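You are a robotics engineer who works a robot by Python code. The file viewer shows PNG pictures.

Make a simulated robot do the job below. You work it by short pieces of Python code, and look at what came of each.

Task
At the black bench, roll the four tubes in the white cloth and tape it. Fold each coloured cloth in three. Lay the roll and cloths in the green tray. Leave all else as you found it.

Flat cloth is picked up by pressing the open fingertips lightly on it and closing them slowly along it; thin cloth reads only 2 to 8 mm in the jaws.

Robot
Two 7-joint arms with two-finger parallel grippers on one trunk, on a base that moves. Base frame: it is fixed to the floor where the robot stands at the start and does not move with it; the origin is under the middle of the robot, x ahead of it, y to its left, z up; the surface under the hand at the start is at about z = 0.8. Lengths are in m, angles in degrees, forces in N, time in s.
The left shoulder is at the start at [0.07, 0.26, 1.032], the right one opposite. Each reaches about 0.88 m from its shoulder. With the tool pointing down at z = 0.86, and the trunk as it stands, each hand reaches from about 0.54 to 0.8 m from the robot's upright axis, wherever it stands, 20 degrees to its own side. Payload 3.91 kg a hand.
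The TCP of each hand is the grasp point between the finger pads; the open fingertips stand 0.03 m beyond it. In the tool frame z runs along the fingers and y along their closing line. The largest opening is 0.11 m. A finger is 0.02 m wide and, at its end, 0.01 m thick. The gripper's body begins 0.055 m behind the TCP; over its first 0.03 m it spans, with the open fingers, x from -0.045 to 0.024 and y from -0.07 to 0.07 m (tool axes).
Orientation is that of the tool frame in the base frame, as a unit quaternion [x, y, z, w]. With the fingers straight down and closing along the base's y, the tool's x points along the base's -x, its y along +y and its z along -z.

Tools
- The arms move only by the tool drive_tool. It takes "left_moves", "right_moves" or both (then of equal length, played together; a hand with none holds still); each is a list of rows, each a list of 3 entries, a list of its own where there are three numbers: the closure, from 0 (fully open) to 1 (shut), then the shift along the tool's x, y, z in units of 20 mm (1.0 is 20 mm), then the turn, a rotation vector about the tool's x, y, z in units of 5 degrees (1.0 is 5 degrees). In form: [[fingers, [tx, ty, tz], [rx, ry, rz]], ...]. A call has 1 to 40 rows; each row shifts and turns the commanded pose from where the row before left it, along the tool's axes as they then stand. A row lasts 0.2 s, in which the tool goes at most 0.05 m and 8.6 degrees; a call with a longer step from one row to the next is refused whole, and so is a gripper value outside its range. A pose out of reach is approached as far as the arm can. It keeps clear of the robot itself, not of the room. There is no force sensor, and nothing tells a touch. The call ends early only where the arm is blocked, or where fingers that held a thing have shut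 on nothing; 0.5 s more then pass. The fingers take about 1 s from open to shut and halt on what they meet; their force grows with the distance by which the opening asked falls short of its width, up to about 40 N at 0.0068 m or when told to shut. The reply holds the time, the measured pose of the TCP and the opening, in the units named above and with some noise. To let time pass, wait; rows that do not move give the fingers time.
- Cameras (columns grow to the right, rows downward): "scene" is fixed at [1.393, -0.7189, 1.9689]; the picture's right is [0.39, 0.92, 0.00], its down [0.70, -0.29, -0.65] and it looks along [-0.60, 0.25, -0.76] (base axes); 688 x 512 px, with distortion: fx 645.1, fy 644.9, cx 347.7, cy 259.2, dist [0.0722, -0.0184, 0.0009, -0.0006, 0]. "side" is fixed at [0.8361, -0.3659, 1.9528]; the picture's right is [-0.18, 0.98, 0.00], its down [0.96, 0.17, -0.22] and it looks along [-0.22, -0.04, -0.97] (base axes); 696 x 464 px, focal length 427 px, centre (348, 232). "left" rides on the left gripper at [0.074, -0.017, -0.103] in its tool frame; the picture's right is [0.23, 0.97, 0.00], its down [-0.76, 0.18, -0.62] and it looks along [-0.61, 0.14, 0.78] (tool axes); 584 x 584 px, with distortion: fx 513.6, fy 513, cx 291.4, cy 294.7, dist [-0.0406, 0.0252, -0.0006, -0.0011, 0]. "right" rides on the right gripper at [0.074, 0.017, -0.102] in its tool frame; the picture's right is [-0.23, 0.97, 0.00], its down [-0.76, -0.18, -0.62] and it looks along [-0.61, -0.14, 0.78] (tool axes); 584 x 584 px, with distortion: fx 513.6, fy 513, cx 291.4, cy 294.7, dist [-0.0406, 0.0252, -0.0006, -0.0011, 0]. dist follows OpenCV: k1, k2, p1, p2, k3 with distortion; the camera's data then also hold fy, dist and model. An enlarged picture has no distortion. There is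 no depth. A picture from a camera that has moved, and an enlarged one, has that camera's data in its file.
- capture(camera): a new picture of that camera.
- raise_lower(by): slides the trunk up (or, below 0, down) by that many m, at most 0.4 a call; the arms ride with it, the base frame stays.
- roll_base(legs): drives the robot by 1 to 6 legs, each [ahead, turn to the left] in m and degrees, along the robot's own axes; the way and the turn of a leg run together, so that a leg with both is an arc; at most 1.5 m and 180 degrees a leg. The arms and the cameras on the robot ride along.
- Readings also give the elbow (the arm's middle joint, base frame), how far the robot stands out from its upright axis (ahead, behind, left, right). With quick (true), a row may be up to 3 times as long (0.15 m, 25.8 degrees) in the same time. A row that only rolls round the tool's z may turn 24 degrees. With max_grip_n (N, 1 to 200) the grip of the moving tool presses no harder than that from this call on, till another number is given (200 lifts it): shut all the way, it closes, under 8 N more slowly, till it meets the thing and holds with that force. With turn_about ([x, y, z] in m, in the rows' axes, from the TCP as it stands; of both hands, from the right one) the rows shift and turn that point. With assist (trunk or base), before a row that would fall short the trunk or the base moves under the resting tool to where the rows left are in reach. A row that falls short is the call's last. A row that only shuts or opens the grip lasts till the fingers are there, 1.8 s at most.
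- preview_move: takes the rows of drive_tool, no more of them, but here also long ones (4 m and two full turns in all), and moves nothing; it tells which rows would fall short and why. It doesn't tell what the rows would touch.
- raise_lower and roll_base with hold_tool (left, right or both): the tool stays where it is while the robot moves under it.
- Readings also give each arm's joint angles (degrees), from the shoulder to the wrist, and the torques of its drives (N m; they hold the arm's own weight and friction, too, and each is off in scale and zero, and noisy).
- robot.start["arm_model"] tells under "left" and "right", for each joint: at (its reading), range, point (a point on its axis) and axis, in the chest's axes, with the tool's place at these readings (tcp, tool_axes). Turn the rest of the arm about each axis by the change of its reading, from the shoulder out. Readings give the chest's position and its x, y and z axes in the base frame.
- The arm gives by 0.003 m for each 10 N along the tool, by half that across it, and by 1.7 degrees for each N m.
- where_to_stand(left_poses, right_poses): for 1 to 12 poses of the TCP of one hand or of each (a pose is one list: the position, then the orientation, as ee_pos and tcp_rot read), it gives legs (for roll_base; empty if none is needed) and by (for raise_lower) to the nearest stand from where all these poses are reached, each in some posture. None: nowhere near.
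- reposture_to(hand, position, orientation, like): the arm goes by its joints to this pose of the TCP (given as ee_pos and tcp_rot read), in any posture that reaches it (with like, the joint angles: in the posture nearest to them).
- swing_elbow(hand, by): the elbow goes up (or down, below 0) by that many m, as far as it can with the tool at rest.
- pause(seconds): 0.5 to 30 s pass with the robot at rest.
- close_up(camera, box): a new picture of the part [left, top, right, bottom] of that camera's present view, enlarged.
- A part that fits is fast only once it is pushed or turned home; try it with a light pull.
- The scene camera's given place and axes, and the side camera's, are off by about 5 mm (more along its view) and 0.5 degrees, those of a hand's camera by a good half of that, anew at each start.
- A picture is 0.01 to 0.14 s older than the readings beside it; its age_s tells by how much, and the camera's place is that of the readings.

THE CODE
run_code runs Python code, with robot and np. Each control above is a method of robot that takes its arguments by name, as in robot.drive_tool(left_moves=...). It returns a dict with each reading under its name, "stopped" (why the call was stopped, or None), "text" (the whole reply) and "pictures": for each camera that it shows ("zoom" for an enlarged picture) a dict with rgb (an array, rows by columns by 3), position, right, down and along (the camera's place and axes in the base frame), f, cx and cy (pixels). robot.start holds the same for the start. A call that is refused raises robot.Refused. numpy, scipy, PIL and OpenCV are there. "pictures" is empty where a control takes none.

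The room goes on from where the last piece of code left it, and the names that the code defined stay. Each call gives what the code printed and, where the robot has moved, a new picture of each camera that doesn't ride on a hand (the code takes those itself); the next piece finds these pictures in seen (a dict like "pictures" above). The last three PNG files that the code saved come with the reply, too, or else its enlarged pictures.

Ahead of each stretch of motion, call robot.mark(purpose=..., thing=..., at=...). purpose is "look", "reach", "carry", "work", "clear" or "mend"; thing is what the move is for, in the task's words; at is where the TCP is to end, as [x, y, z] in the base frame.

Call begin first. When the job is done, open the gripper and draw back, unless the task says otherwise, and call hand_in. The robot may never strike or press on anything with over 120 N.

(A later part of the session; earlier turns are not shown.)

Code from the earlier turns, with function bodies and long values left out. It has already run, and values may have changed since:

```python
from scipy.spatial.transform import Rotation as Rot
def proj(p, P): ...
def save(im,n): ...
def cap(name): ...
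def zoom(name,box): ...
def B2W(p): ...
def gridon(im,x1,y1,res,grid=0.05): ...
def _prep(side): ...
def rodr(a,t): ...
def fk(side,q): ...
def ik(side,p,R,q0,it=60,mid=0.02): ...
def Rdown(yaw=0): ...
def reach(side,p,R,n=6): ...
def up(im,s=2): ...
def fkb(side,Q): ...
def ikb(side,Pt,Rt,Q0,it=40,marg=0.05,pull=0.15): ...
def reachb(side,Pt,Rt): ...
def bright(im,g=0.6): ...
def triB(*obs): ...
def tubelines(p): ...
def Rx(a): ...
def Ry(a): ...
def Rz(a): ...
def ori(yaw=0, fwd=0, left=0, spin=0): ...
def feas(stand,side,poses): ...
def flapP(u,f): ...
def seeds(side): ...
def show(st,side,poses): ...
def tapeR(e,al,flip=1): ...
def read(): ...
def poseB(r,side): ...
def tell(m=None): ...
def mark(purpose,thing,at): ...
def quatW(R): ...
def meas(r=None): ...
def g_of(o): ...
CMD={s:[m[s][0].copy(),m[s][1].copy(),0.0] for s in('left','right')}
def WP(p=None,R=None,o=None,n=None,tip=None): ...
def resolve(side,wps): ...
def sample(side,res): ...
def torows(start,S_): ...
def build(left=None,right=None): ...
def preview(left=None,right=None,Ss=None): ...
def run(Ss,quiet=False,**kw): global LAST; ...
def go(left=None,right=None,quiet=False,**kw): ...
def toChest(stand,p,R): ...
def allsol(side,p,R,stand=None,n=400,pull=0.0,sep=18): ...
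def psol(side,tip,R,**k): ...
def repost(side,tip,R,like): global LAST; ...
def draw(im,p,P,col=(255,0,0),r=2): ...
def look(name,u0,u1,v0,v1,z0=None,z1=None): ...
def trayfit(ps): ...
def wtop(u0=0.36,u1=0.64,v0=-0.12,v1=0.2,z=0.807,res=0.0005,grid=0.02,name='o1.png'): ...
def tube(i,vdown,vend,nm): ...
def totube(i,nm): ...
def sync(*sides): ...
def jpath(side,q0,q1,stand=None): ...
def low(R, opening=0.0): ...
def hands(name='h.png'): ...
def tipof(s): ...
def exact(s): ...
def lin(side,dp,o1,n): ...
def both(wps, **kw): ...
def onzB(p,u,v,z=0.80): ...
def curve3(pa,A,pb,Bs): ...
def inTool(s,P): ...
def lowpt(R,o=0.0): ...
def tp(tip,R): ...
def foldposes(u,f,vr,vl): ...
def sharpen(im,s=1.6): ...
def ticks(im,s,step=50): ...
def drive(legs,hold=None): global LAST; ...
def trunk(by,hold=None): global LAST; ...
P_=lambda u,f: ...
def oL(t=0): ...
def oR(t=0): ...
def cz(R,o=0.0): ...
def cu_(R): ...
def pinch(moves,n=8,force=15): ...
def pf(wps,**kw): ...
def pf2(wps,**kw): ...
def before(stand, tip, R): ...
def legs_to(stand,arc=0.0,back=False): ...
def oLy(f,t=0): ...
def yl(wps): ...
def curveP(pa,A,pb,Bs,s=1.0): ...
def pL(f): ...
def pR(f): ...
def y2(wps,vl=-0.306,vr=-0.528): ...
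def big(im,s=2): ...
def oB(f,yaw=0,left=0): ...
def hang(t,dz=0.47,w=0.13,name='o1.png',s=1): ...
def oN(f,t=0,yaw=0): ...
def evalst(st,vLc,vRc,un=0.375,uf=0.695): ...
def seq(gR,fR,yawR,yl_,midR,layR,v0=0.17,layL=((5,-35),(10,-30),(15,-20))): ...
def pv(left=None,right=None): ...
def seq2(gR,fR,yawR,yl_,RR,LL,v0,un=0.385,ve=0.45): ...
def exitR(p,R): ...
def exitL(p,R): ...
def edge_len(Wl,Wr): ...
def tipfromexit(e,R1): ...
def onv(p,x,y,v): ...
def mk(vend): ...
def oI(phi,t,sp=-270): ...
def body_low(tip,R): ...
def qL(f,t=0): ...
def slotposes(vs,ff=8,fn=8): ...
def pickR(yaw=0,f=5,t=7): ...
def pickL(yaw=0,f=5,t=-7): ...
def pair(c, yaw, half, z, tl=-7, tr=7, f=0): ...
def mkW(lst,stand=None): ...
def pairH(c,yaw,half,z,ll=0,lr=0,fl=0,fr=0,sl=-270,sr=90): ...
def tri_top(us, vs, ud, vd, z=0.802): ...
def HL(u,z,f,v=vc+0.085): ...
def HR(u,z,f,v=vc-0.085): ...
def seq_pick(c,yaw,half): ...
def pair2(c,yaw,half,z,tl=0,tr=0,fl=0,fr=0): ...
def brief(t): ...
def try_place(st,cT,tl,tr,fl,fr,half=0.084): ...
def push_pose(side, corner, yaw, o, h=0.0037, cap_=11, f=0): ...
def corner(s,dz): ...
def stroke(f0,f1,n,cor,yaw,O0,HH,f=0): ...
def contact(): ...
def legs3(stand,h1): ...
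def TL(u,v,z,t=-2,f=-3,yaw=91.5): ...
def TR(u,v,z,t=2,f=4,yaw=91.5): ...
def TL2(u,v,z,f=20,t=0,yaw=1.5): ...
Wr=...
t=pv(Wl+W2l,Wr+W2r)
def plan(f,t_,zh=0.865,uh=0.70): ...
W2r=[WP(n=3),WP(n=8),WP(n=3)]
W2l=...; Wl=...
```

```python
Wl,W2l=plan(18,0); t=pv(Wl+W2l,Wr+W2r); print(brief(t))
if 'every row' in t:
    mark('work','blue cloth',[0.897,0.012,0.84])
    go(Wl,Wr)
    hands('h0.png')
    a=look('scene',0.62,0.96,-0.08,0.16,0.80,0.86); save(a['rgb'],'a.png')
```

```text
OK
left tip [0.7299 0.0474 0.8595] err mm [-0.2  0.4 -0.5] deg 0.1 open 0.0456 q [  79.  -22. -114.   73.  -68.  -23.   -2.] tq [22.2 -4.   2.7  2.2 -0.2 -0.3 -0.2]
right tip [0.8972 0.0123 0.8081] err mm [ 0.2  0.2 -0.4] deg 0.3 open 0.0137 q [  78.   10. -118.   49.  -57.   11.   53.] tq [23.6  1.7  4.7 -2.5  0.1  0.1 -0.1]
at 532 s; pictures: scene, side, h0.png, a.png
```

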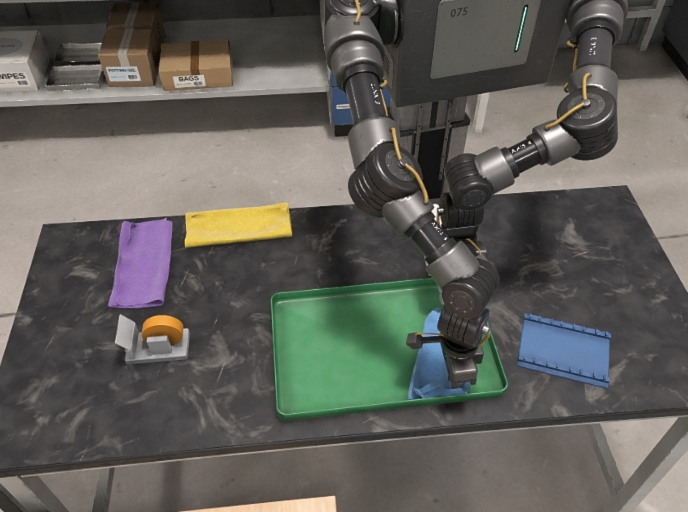

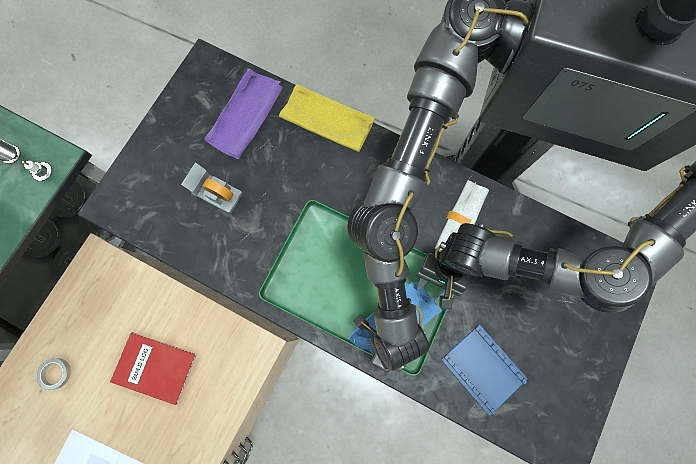

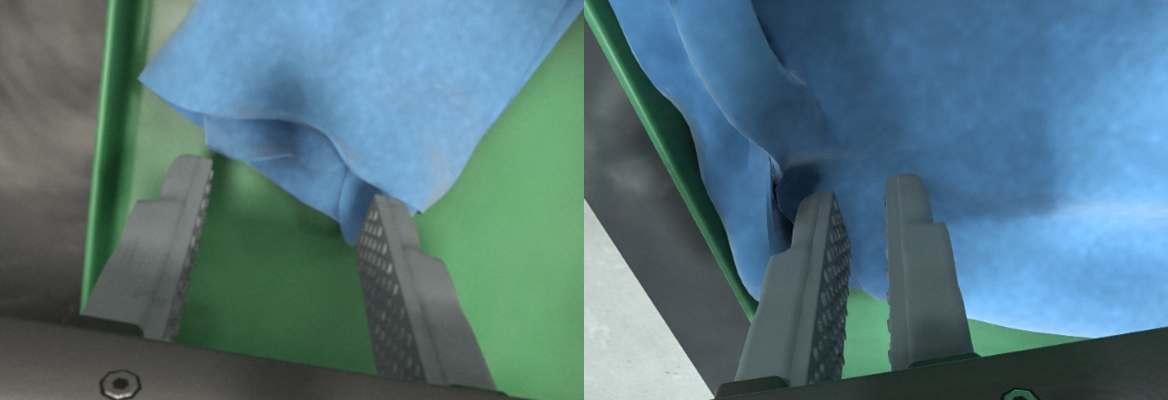

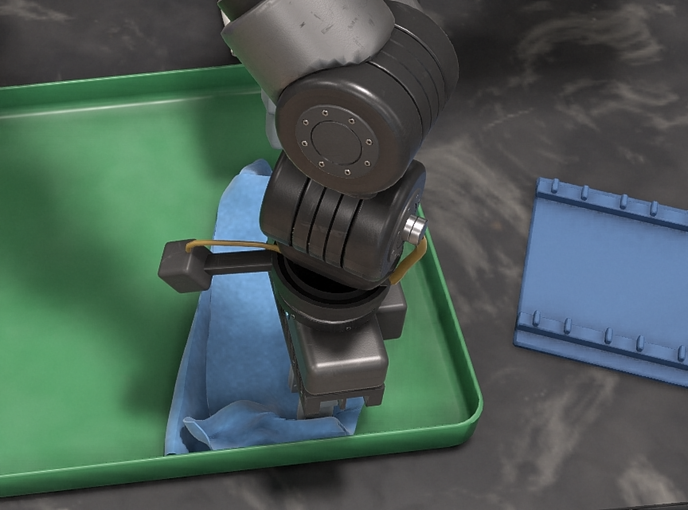

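```python
l_=cap('left'); r_=cap('right')
for p_ in [(140,78),(195,0),(420,212),(470,150),(584,5),(207,145),(350,243),(290,120)]: print('L',p_,onzB(l_,*p_,0.812),onzB(l_,*p_,0.825))
for p_ in [(584,328),(420,335),(270,295),(160,295),(110,130)]: print('R',p_,onzB(r_,*p_,0.812))
a,b=wtop(0.63,0.96,-0.12,0.15,z=0.812,res=0.0005,name='o1.png')
save(np.hstack([l_['rgb'],r_['rgb']]),'b.png')
print(trayfit([look('side',0.6,1.0,-0.4,0.16)]))
```

```text
L (140, 78) [0.7542 0.1015 0.812 ] [0.7544 0.0989 0.825 ]
L (195, 0) [0.7829 0.0873 0.812 ] [0.7812 0.0857 0.825 ]
L (420, 212) [ 0.7317 -0.0117  0.812 ] [ 0.7333 -0.0068  0.825 ]
L (470, 150) [ 0.7592 -0.023   0.812 ] [ 0.759  -0.0174  0.825 ]
L (584, 5) [ 0.8166 -0.046   0.812 ] [ 0.8126 -0.0389  0.825 ]
L (207, 145) [0.7373 0.0745 0.812 ] [0.7385 0.0737 0.825 ]
L (350, 243) [0.7132 0.0123 0.812 ] [0.716  0.0156 0.825 ]
L (290, 120) [0.753  0.0469 0.812 ] [0.7532 0.0479 0.825 ]
R (584, 328) [0.8017 0.0762 0.812 ]
R (420, 335) [0.8585 0.0673 0.812 ]
R (270, 295) [0.9056 0.0383 0.812 ]
R (160, 295) [0.9404 0.0309 0.812 ]
R (110, 130) [ 0.9327 -0.0242  0.812 ]
((0.793, -0.18), (304, 341), 88.64)
at 532 s; pictures: o1.png, b.png
```

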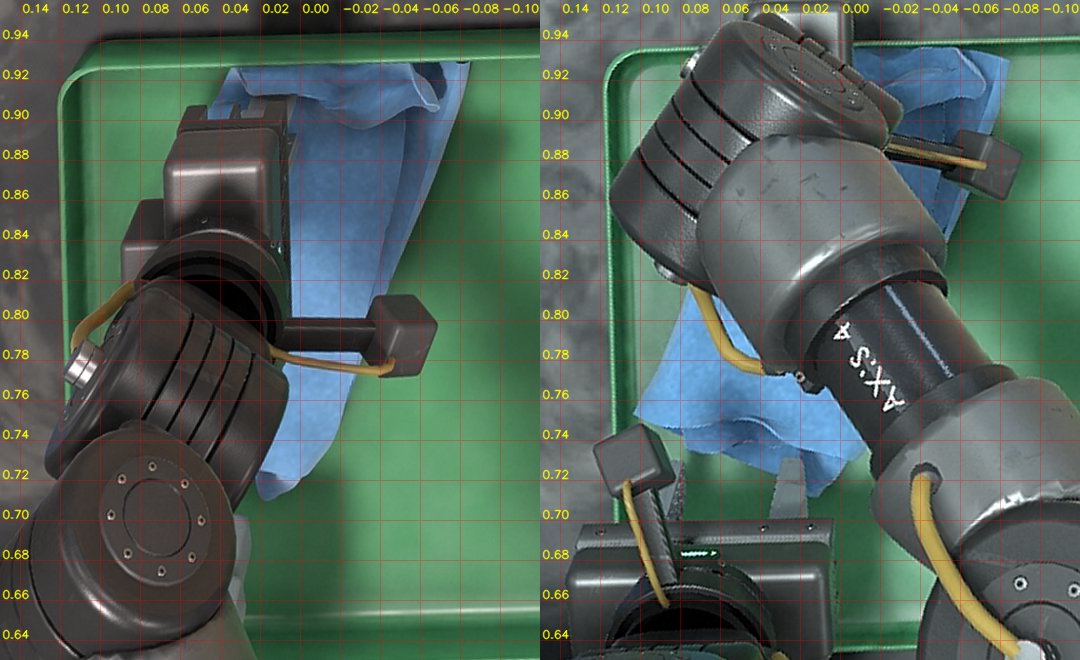

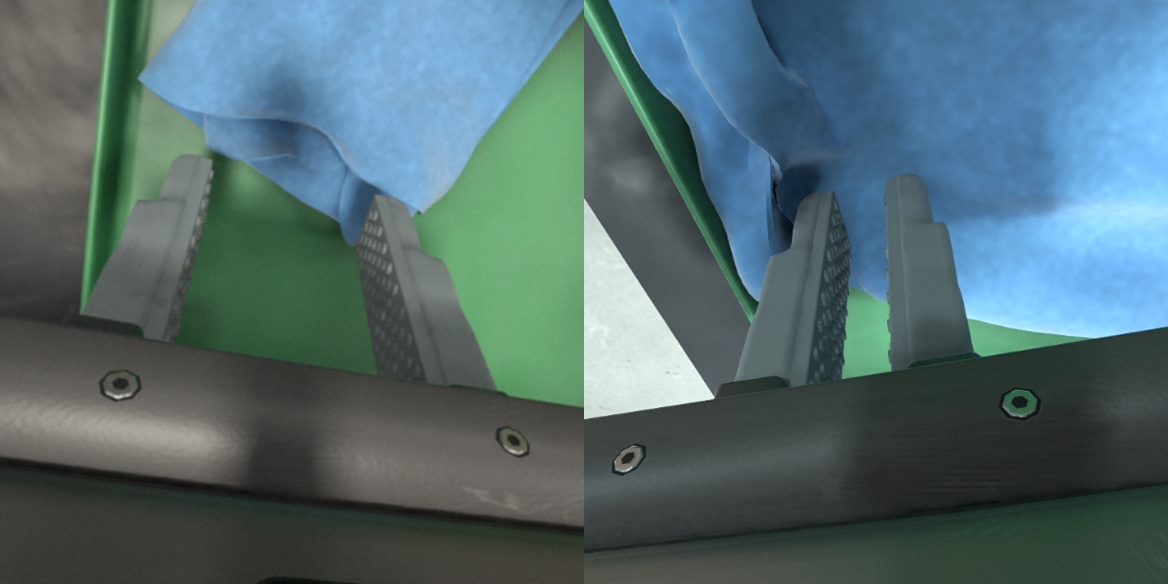

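```python
Wl=[WP(n=2),WP(**TL2(0.69,0.047,0.862,18),n=10)]
Wr=[WP(**TR(0.897,0.012,0.8055,0,0),n=2),WP(**TR(0.841,0.074,0.8055,0,0,yaw=91.5+22),n=10)]
t=pv(Wl,Wr); print(brief(t))
if 'every row' in t:
    mark('mend','blue cloth',[0.841,0.074,0.836])
    go(Wl[:1],Wr[:1]); m=meas(); ez=m['right'][0][2]-CMD['right'][0][2]; print(ez)
    zc_=m['right'][0][2]-0.03-0.0007 if ez>0.0003 else 0.804
    Wr=[WP(**TR(0.841,0.074,zc_,0,0,yaw=91.5+22),n=10)]
    go(Wl[1:],Wr)
    hands('h0.png')
    a,b=wtop(0.63,0.96,-0.12,0.15,z=0.812,res=0.0005,name='o1.png')
```

```text
OK
left tip [0.7292 0.0474 0.8599] err mm [-0.9  0.4 -0.1] deg 0.2 open 0.0456 q [  79.  -22. -114.   73.  -68.  -23.   -2.] tq [22.2 -3.8  3.   1.5 -0.3 -0.2 -0.3]
right tip [0.8972 0.0127 0.8066] err mm [0.3 0.6 1.1] deg 0.4 open 0.0137 q [  78.    8. -119.   46.  -58.   11.   53.] tq [22.3  1.2  4.1 -2.1  0.2  0.1 -0. ]
0.0010999999999999899
left tip [0.69   0.0467 0.8614] err mm [-0.1 -0.3 -0.6] deg 0.2 open 0.0456 q [  78.  -22. -113.   82.  -72.  -26.    7.] tq [21.1 -4.3  2.9  1.7 -0.4 -0.3 -0.2]
right tip [0.8416 0.0733 0.8064] err mm [ 0.5 -0.7  0.5] deg 0.3 open 0.0137 q [  80.    5. -122.   62.  -56.    6.   47.] tq [20.4 -0.5  4.6 -0.9  0.2  0.4 -0.1]
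at 535 s; pictures: scene, side, h0.png, o1.png
```

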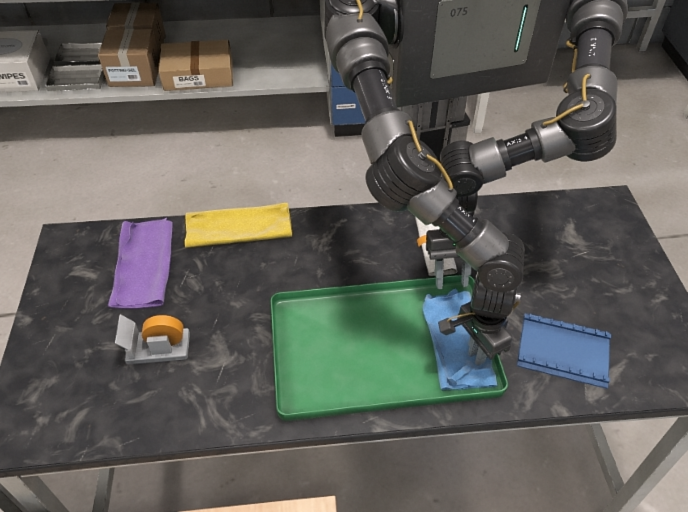

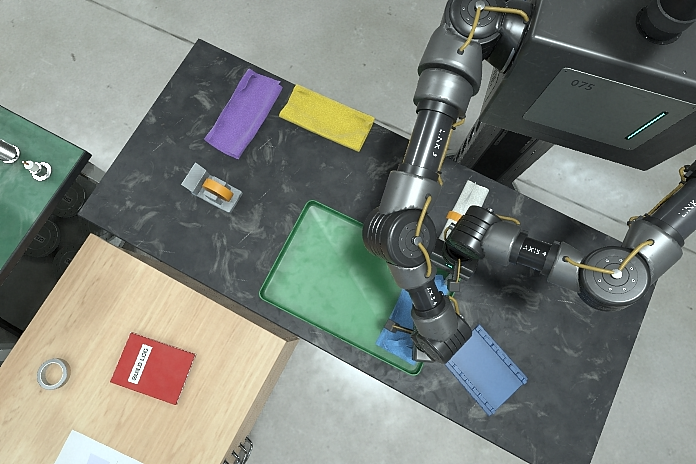

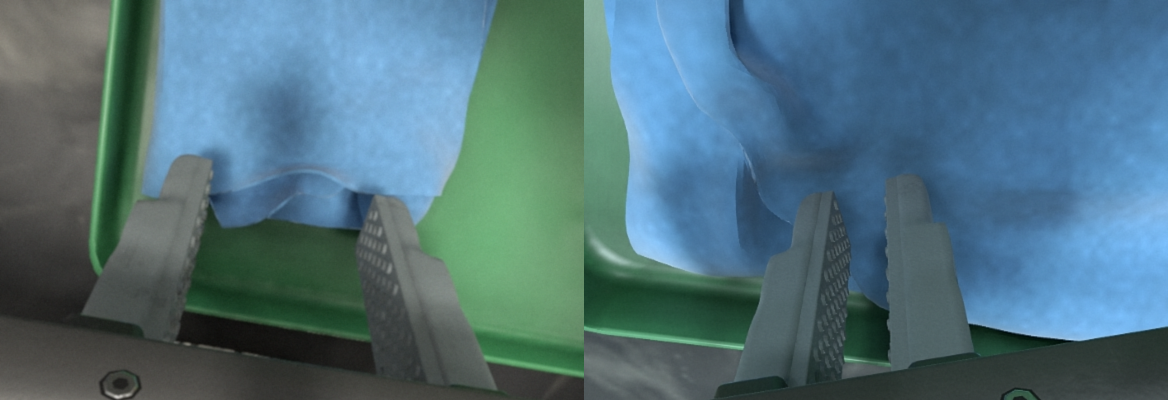

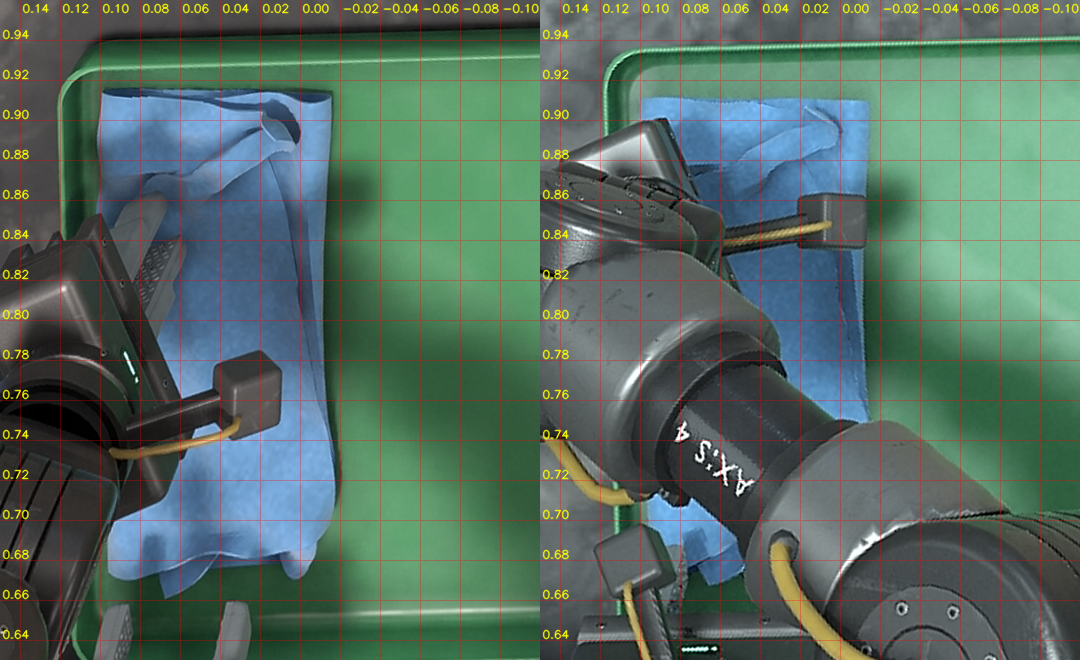

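```python
l_=cap('left'); r_=cap('right')
def tri_mix(pix,cam,us,vs,z=0.812):
    pa=proj(a,B2W(np.array([[us,vs,z]])))[0]; return triB((cam,*pix),(a,*pa))
print('arch',tri_mix((300,171),l_,0.683,0.048))
print('right corner',tri_mix((442,196),l_,0.688,-0.008))
print('left corner',tri_mix((143,195),l_,0.673,0.093))
print('lobe',tri_mix((221,227),l_,0.661,0.067))
print('far corner curl',tri_top(0.905,0.018,0.906,0.016,0.812),tri_top(0.888,0.003,0.895,-0.0,0.812))
a2=look('scene',0.65,0.76,-0.03,0.11,0.80,0.85); a3=look('scene',0.83,0.95,-0.03,0.11,0.80,0.85); save(np.hstack([a2['rgb'],a3['rgb']]),'b.png')
zl=zoom('left',[120,60,480,420]); save(zl['rgb'],'c.png')
```

```text
arch (array([0.6988, 0.0415, 0.8338]), [0.0008, 0.0008])
right corner (array([ 0.7015, -0.012 ,  0.8302]), [0.0001, 0.0001])
left corner (array([0.6736, 0.0936, 0.8125]), [0.0007, 0.0007])
lobe (array([0.6713, 0.0632, 0.8254]), [0.0001, 0.0001])
far corner curl (array([0.9062, 0.0166, 0.8144]), [0.0008, 0.0008]) (array([ 0.8953, -0.0005,  0.8249]), [0.0006, 0.0006])
at 535 s; pictures: b.png, c.png
```

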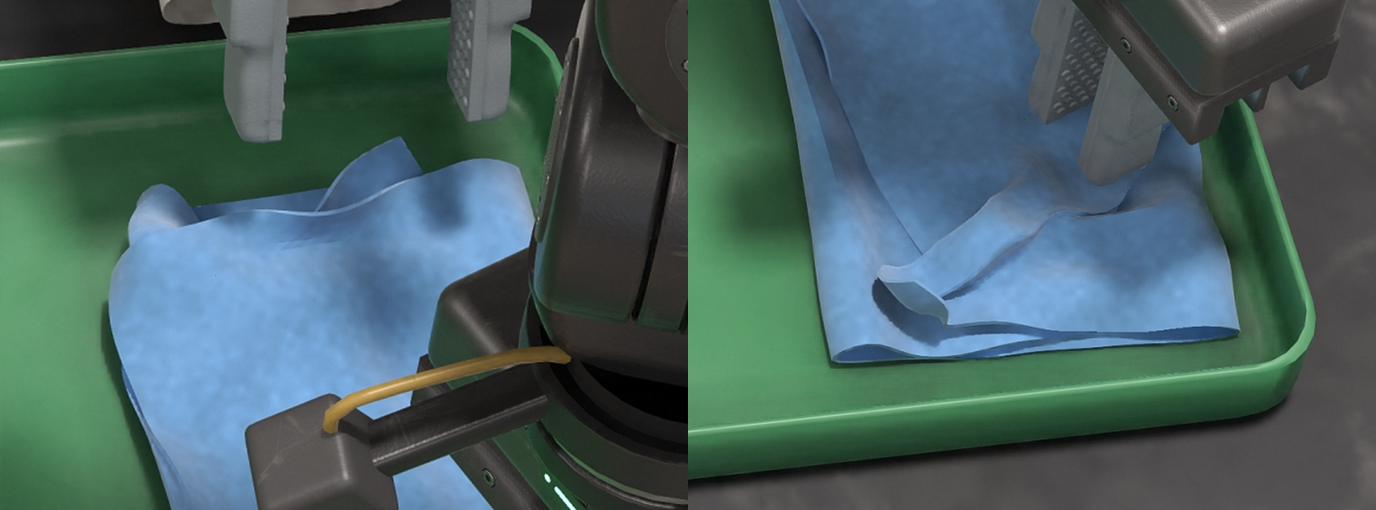

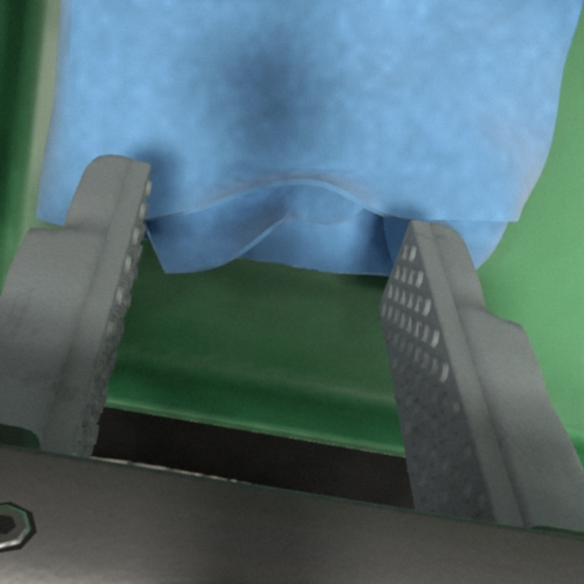

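```python
Wl=[WP(**TL2(0.712,0.040,0.852,26),o=0.036,n=3),WP(**TL2(0.720,0.038,0.822,26),n=3),WP(**TL2(0.690,0.038,0.8165,24),n=5),WP(**TL2(0.681,0.038,0.8135,22),n=3)]
Wr=[WP(**TR(0.841,0.074,0.8052,0,0,yaw=113.5),n=3),WP(n=3),WP(n=5),WP(n=3)]
t=pv(Wl,Wr); print(brief(t))
if 'every row' in t:
    mark('work','blue cloth',[0.675,0.038,0.84])
    go(Wl,Wr)
    zl=zoom('left',[120,60,480,420]); a2=look('scene',0.65,0.76,-0.03,0.11,0.80,0.85); save(np.hstack([zl['rgb'][:510],a2['rgb']]),'c.png')
```

```text
OK
left tip [0.6811 0.0385 0.8134] err mm [ 0.1  0.5 -0.1] deg 0.0 open 0.0365 q [  66.  -21. -111.   75.  -73.  -40.    0.] tq [20.3 -7.2  2.9  3.4 -0.4 -0.4 -0.3]
right tip [0.8412 0.0735 0.8064] err mm [ 0.2 -0.4  1.2] deg 0.3 open 0.0137 q [  80.    5. -122.   62.  -56.    6.   47.] tq [20.3  0.2  5.2 -1.   0.2  0.3 -0.2]
at 538 s; pictures: scene, side, c.png
```

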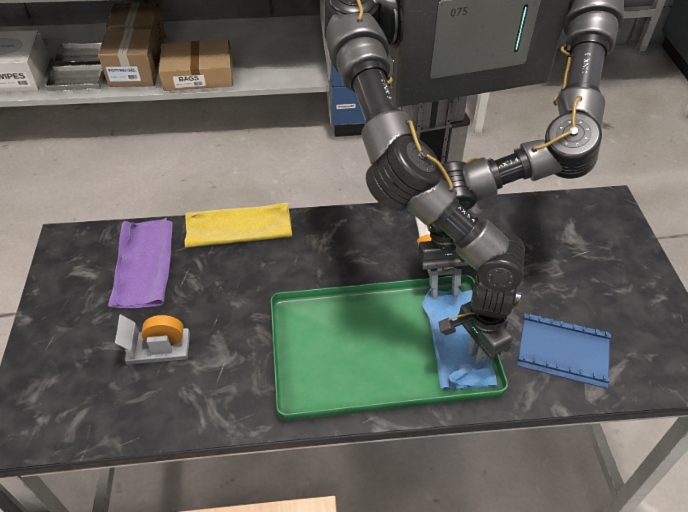

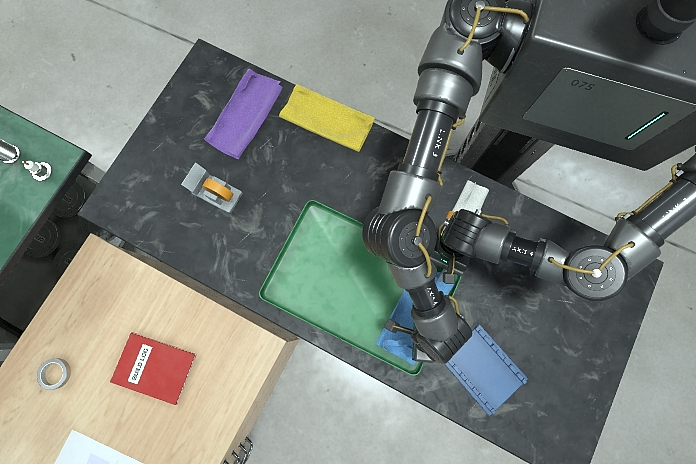

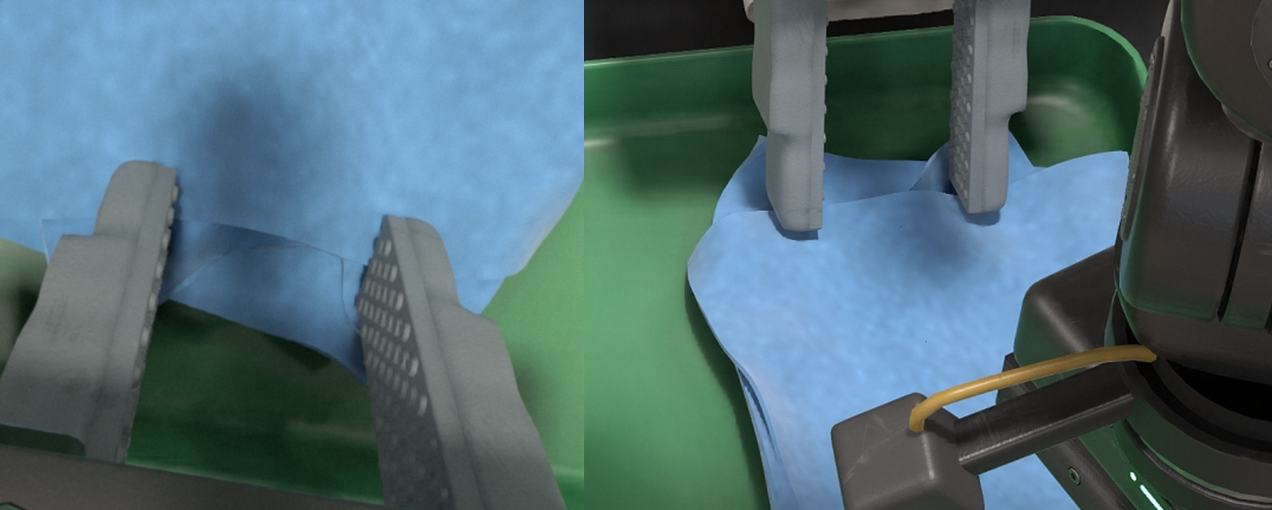

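```python
pk=[0.503,0.046,0.803]; pl_=[0.79,-0.056,0.807]
for st3 in [(0.25,0.1025,9.3),(0.25,0.1025,-10),(0.25,0.1025,25),(0.20,0.095,9.3),(0.16,0.088,9.3)]:
  for zc in (1.31,1.37,1.42):
    out=[]
    for side,spin in (('right',180),('right',0),('left',-180),('left',0)):
        out.append(' | '.join(show(st3+(zc,),side,[tp(pk,ori(0,f,0,spin)),tp([pk[0]+0.03,pk[1],0.87],ori(0,f,0,spin)),tp(pl_,ori(0,f,0,spin))]) for f in(-15,0,15)))
    print(st3,zc,'\n   R180',out[0],'  R0',out[1],'\n   L180',out[2],'  L0',out[3])
```

```text
(0.25, 0.1025, 9.3) 1.31 
   R180  .  .  2 |  2  .  3 |  8  . 16   R0  .  .  2 |  2  .  5 |  9  . 18 
   L180  2  2  . |  3  .  . |  9  .  .   L0  .  .  . |  4  .  . |  9  .  .
(0.25, 0.1025, 9.3) 1.37 
   R180  2  . 14 | 13  . 16 | 19  8 16   R0  3  .  7 | 14  . 16 | 20  9 27 
   L180  4  2  . | 12  3  . | 20  9  .   L0  7  .  . | 15  3  . | 20 10  .
(0.25, 0.1025, 9.3) 1.42 
   R180 17  . 14 | 22 10 13 | 28 17 30   R0 12  . 19 | 23 10 24 | 28 18 31 
   L180  4  3  . | 13  9  . | 21 18  .   L0  6  5  . | 15 12  . | 21 19  .
(0.25, 0.1025, -10) 1.31 
   R180  .  . 11 |  .  . 10 | 10  . 12   R0  .  .  8 |  .  . 12 | 11  . 17 
   L180 18 20  . | 11 11  4 |  5  .  9   L0  .  .  . |  .  .  4 |  5  . 10
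(0.25, 0.1025, -10) 1.37 
   R180  2  .  9 | 11  . 13 | 21 10 23   R0  2  .  9 | 13  . 13 | 22 11 20 
   L180 18 19  . | 12 13  . | 16  5  9   L0  5  .  . | 13  .  . | 16  5  9
(0.25, 0.1025, -10) 1.42 
   R180 14  .  . | 21  9 16 | 32 19 29   R0 11  .  . | 22 10 14 | 31 20 21 
   L180 19 18  . | 21 13  . | 25 14  5   L0 14  2  . | 22 10  . | 25 14  5
(0.25, 0.1025, 25) 1.31 
   R180  .  . 13 |  6  .  6 |  8  . 13   R0  .  . 11 |  6  .  4 |  8  . 17 
   L180  .  .  . |  5  .  . | 12  3  .   L0  .  .  . |  6  .  . | 13  4  .
(0.25, 0.1025, 25) 1.37 
   R180  6  . 17 | 17  4 18 | 18  9 18   R0  6  . 13 | 18  4 13 | 18  9 25 
   L180  .  .  . |  6  3  . | 14 10  .   L0  .  .  . |  8  5  . | 14 11  .
(0.25, 0.1025, 25) 1.42 
   R180 19  . 16 | 26 13 22 | 27 17 31   R0 15  . 15 | 27 13 22 | 27 18 32 
   L180  .  .  . |  6  3  . | 13 11  .   L0  .  .  . |  8  5  . | 14 12  .
(0.2, 0.095, 9.3) 1.31 
   R180  .  .  9 |  .  .  7 | 10  . 20   R0  .  .  9 |  .  .  9 | 10  . 21 
   L180  3  3  . |  5  2  . | 11  2  .   L0  .  .  . |  5  .  . | 12  2  .
(0.2, 0.095, 9.3) 1.37 
   R180  .  . 18 | 12  . 17 | 20  9 19   R0  .  . 15 | 13  . 20 | 21 10 28 
   L180  3  2  . |  9  5  . | 19 12  .   L0  5  3  . | 13  5  . | 20 12  .
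(0.2, 0.095, 9.3) 1.42 
   R180 17  . 16 | 21  9 20 | 31 18 33   R0 11  . 25 | 22 10 25 | 30 19 30 
   L180  2  2  . | 11  6  . | 20 17  .   L0  3  3  . | 12 10  . | 20 19  .
(0.16, 0.088, 9.3) 1.31 
   R180  .  . 16 |  .  . 15 | 11  . 16   R0  .  . 10 |  .  . 14 | 11  . 24 
   L180  3  3  . |  6  4  . | 13  4  .   L0  4  2  . |  6  .  . | 14  5  .
(0.16, 0.088, 9.3) 1.37 
   R180  .  . 13 | 12  . 18 | 21 10 23   R0  .  . 21 | 13  . 24 | 22 11 28 
   L180  2  2  . |  7  5  . | 18 13  .   L0  3  3  . | 10  7  . | 19 15  .
(0.16, 0.088, 9.3) 1.42 
   R180 17  .  . | 21  9 23 | 33 19 35   R0 11  .  . | 22 10 26 | 33 20 29 
   L180  .  .  . | 10  6  . | 18 15  .   L0  .  .  . | 10  8  . | 18 17  .
at 538 s; pictures: none, as the robot has not moved
```

```python
s0=meas()['stand']; stR=(s0[0],s0[1],s0[2],1.415)
def B_(stand,tip,R,**k):
    t_,R_=before(stand,tip,R); return WP(tip=t_,R=R_,**k)
def rollplan(f):
    Rr=ori(0,f,0,180); Rp=ori(1.5,f,0,180)
    Wl=[WP(tip=[0.679,0.038,0.85],n=3),WP(tip=[0.67,0.17,0.85],R=ori(1.5,15,0,-180),n=6),WP(tip=[0.66,0.30,0.84],R=ori(5,10,0,-180),n=6)]
    Wr=[WP(tip=[0.841,0.072,0.85],n=3),WP(tip=[0.80,0.02,0.855],R=ori(145,0,-6,0),o=0.05,n=6),WP(tip=[0.72,0.0,0.845],R=Rr,o=0.09,n=6)]
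    W2=[B_(stR,[0.56,0.04,0.89],Rr,n=6),B_(stR,[0.515,0.046,0.845],Rr,n=3),B_(stR,[0.503,0.046,0.803],Rr,n=3),B_(stR,[0.52,0.04,0.86],Rr,n=4),B_(stR,[0.76,-0.05,0.87],Rp,n=9),B_(stR,[0.79,-0.056,0.807],Rp,n=4)]
    return Wl,Wr,W2
for f in (5,10,15,20):
    Wl,Wr,W2=rollplan(f); print(f,brief(pv(Wl+[WP(n=w['n']) for w in W2],Wr+W2)))
```

```text
5 OK
10 OK
15 OK
20 OK
at 538 s; pictures: scene, side
```

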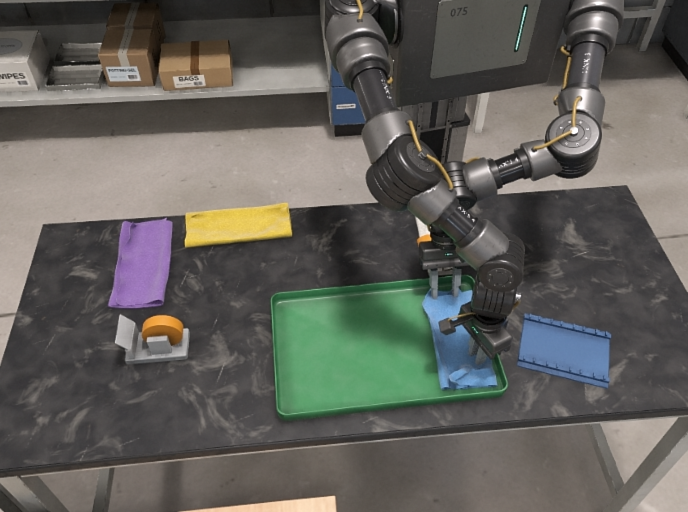

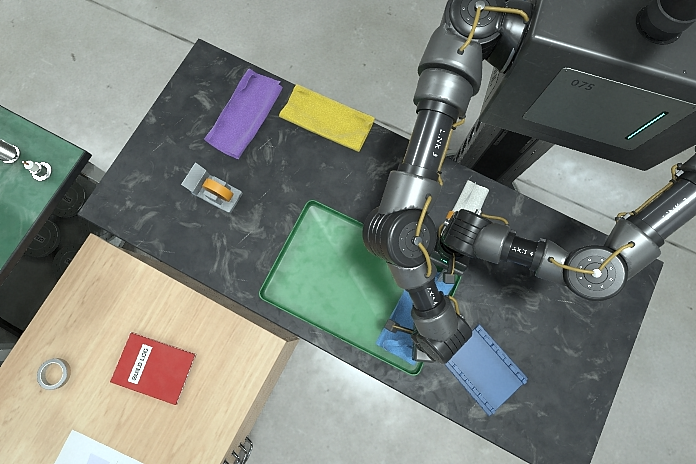

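```python
Wl,Wr,W2=rollplan(5)
Wl=[WP(tip=[0.680,0.038,0.8105],n=2)]+Wl; Wr=[WP(n=2)]+Wr
mark('clear','blue cloth',[0.72,0.0,0.875])
go(Wl,Wr)
mark('reach','roll',[0.53,0.046,0.90])
trunk(1.415-meas()['stand'][3]); tell()
a=look('scene',0.36,0.64,-0.02,0.11,0.80,0.83); b=look('side',0.36,0.64,-0.02,0.11,0.80,0.83); save(np.hstack([a['rgb'][:464],b['rgb']]),'a.png')
hands('h0.png')
```

```text
left tip [0.66   0.3004 0.8391] err mm [ 0.   0.4 -0.8] deg 0.1 open 0.0365 q [  80.   16. -118.  110.  -64.  -29.   -3.] tq [23.6 -1.2  2.7  3.  -0.4 -0.  -0.3]
right tip [0.7202 0.0006 0.8443] err mm [ 0.3  0.6 -0.7] deg 0.2 open 0.0897 q [  87.   20. -126.  108.  -56.  -19.    5.] tq [19.6  0.7  6.7 -0.3 -0.1  0.  -0. ]
left tcp [0.6557 0.3002 0.9716] tip [0.6608 0.3008 0.942 ] z [ 0.17  0.02 -0.99] y [ 0.09 -1.   -0.  ] open 0.0365 q [  81.   16. -118.  110.  -63.  -28.   -3.]
right tcp [0.7181 0.0004 0.9767] tip [0.7206 0.0003 0.9468] z [ 0.08 -0.   -1.  ] y [-0. -1.  0.] open 0.0897 q [  87.   20. -126.  108.  -56.  -19.    5.]
stand [0.251 0.103 9.278 1.414] t 543.9
at 544 s; pictures: scene, side, a.png, h0.png
```

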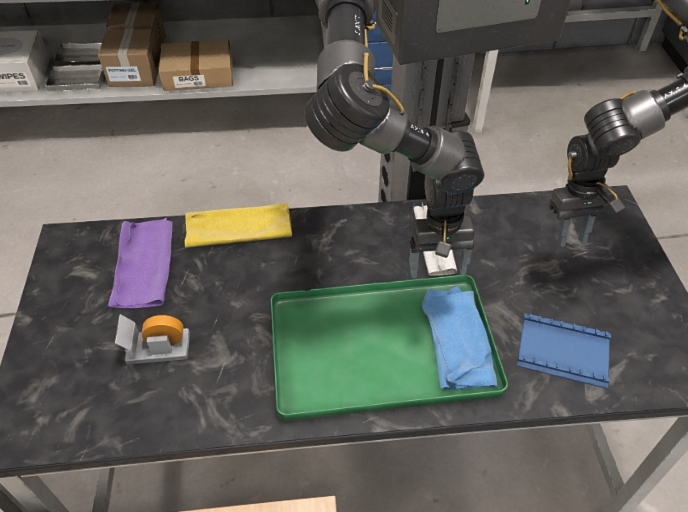

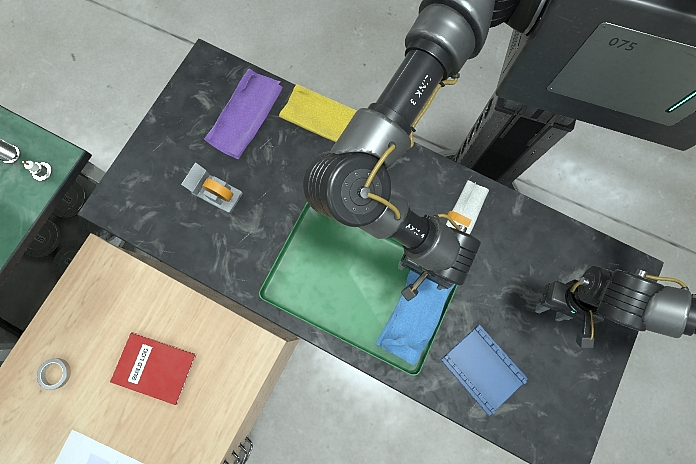

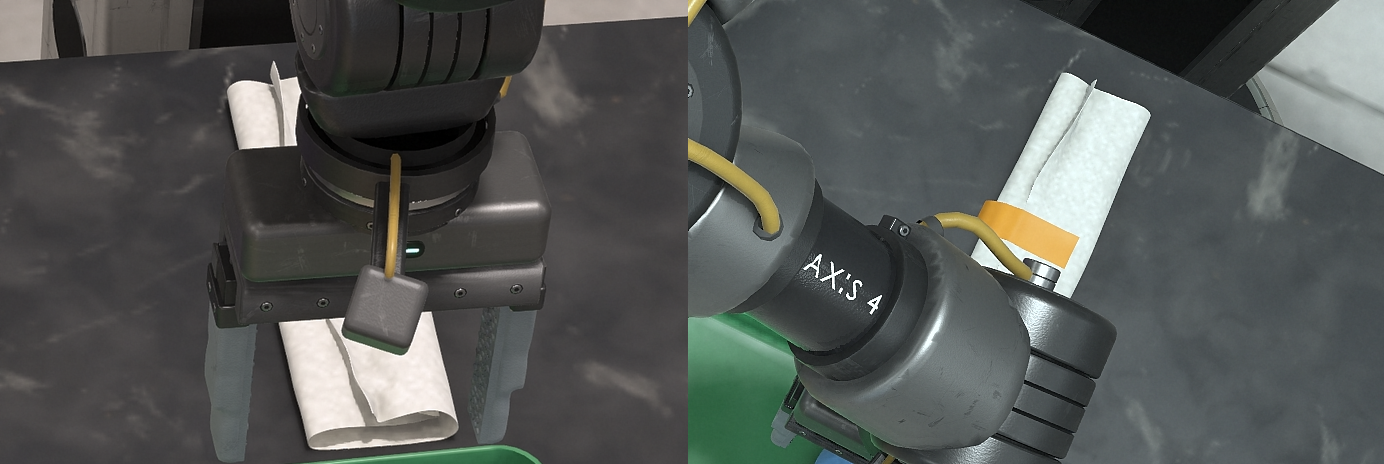

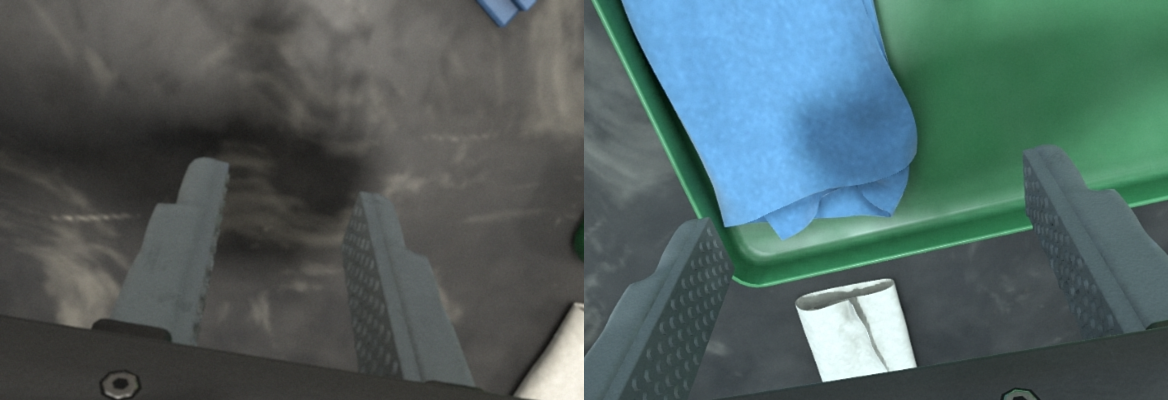

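```python
a,b=wtop(0.63,0.96,-0.07,0.15,z=0.812,res=0.0005,name='o1.png')
Rr=ori(0,5,0,180)
Wr=[WP(tip=[0.60,0.03,0.915],R=Rr,n=5),WP(tip=[0.515,0.044,0.862],R=Rr,o=0.096,n=6)]
t=pv(None,Wr); print(brief(t))
if 'every row' in t:
    mark('reach','roll',[0.503,0.046,0.833])
    go(None,Wr)
    r_=cap('right'); save(r_['rgb'],'h0.png')
    a2=look('scene',0.36,0.64,-0.02,0.11,0.80,0.83); b2=look('side',0.36,0.64,-0.02,0.11,0.80,0.83); save(np.hstack([a2['rgb'][:464],b2['rgb']]),'a.png')
```

```text
OK
right tip [0.5143 0.0436 0.8617] err mm [-0.9 -0.4 -0.3] deg 0.3 open 0.0958 q [  65.    0. -130.  117.  -69.  -44.   39.] tq [13.6 -1.1  5.   3.2  0.1  0.  -0.1]
at 547 s; pictures: scene, side, o1.png, h0.png, a.png
```

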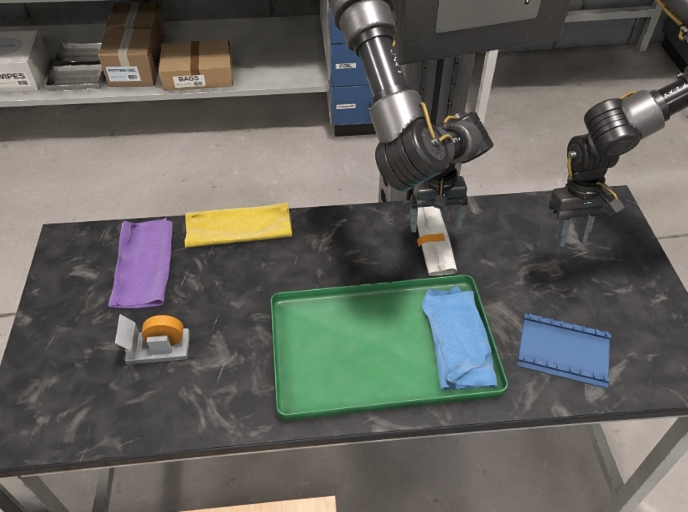

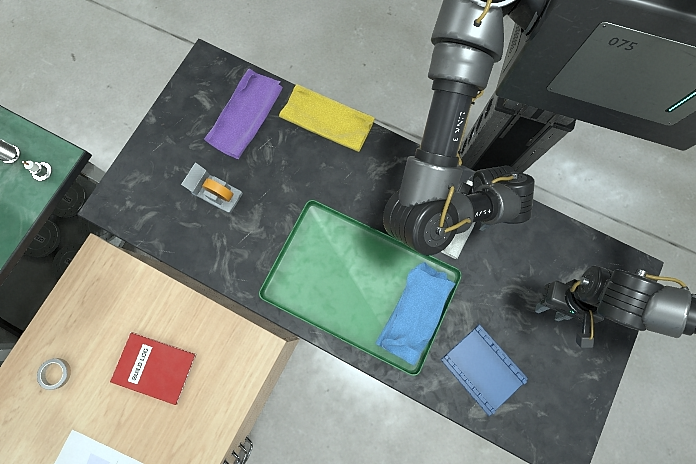

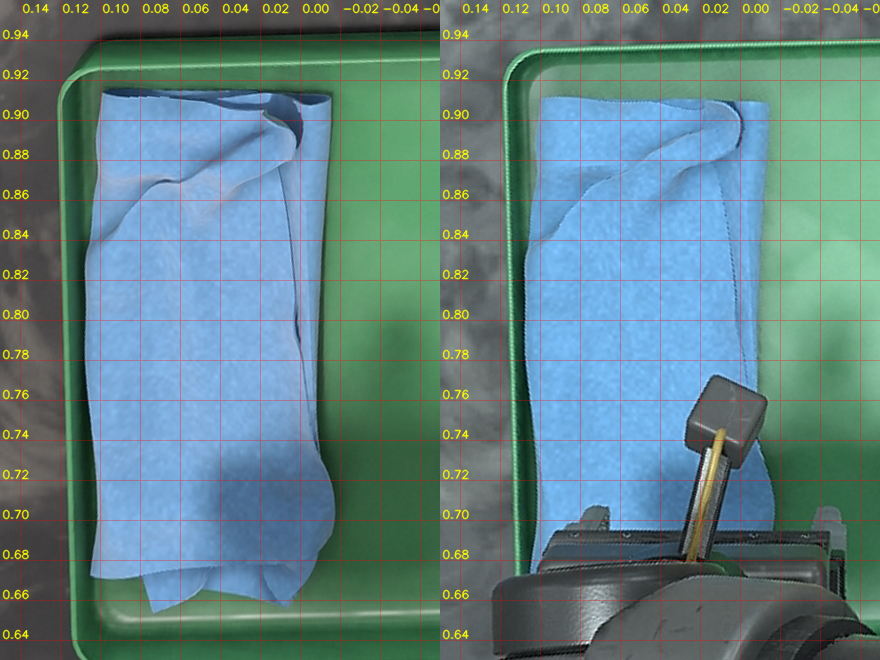

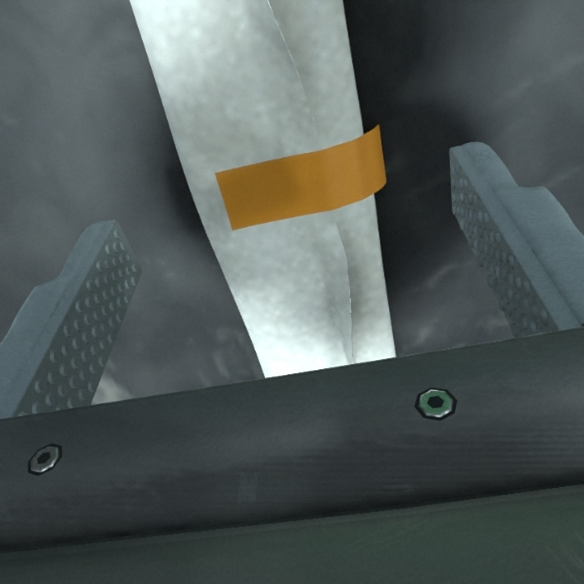

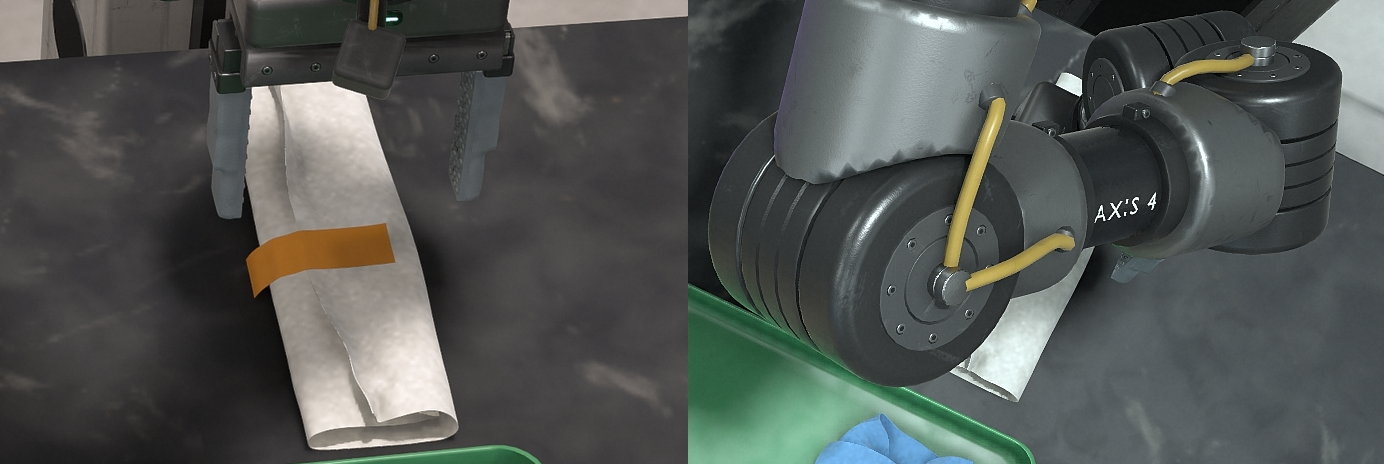

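```python
print('tape right far',triB((r_,379,124),(a2,254,298)))
print('tape right near',triB((r_,386,183),(a2,246,259)))
print('tape left far',triB((r_,216,173),(a2,394,262)))
print('tape left near',triB((r_,232,230),(a2,386,224)))
for p_ in [(131,0),(185,175),(207,235),(265,377),(343,0),(360,120),(376,200),(396,357)]: print(p_,onzB(r_,*p_,0.809))
for p_ in [(308,440),(457,425)]: print(p_,onzB(a2,*p_,0.805))
z_=zoom('right',[280,80,440,240]); z2=look('scene',0.48,0.53,-0.01,0.05,0.80,0.82); save(np.hstack([z_['rgb'][:510],z2['rgb']]),'c.png')
```

```text
tape right far (array([0.516 , 0.0065, 0.7991]), [0.0015, 0.0015])
tape right near (array([0.492 , 0.0068, 0.7996]), [0.0015, 0.0015])
tape left far (array([0.5145, 0.0703, 0.8139]), [0.0012, 0.0012])
tape left near (array([0.4895, 0.0715, 0.8127]), [0.0013, 0.0013])
(131, 0) [0.5758 0.0801 0.809 ]
(185, 175) [0.5147 0.0824 0.809 ]
(207, 235) [0.4878 0.082  0.809 ]
(265, 377) [0.4056 0.0779 0.809 ]
(343, 0) [0.5605 0.0122 0.809 ]
(360, 120) [0.5211 0.0126 0.809 ]
(376, 200) [0.4886 0.0111 0.809 ]
(396, 357) [0.4053 0.0122 0.809 ]
(308, 440) [0.6075 0.0159 0.805 ]
(457, 425) [0.6053 0.083  0.805 ]
at 547 s; pictures: c.png
```

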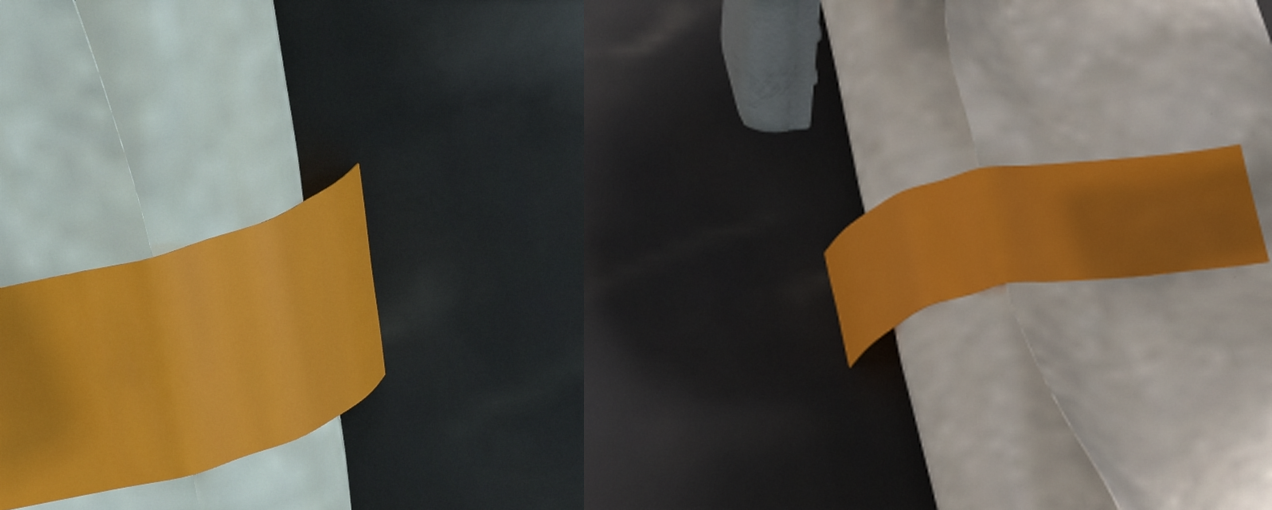

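```python
Wr=[WP(tip=[0.505,0.0445,0.83],R=Rr,o=0.09,n=3),WP(tip=[0.503,0.0445,0.8017],n=4)]
mark('reach','roll',[0.503,0.046,0.832])
go(None,Wr)
go(None,[WP(tip=[0.503,0.0465,0.8017],o=0.054,n=8),WP(n=2)],max_grip_n=4)
r_=cap('right'); a2=look('scene',0.36,0.64,-0.02,0.11,0.80,0.83); save(np.hstack([r_['rgb'][:510],a2['rgb']]),'a.png')
z2=look('scene',0.56,0.63,0.0,0.10,0.80,0.82); save(z2['rgb'],'c.png')
```

```text
right tip [0.5027 0.0439 0.8011] err mm [-0.4 -0.6 -0.6] deg 0.3 open 0.0897 q [  54.    6. -126.  106.  -64.  -50.   21.] tq [13.  -0.6  4.7  3.4  0.  -0.1 -0. ]
right tip [0.5028 0.0456 0.8015] err mm [-0.2 -0.8 -0.2] deg 0.3 open 0.0581 q [  54.    5. -126.  106.  -64.  -49.   21.] tq [13.9 -3.1  6.   3.9  0.3 -0.3 -0.2]
at 552 s; pictures: scene, side, a.png, c.png
```

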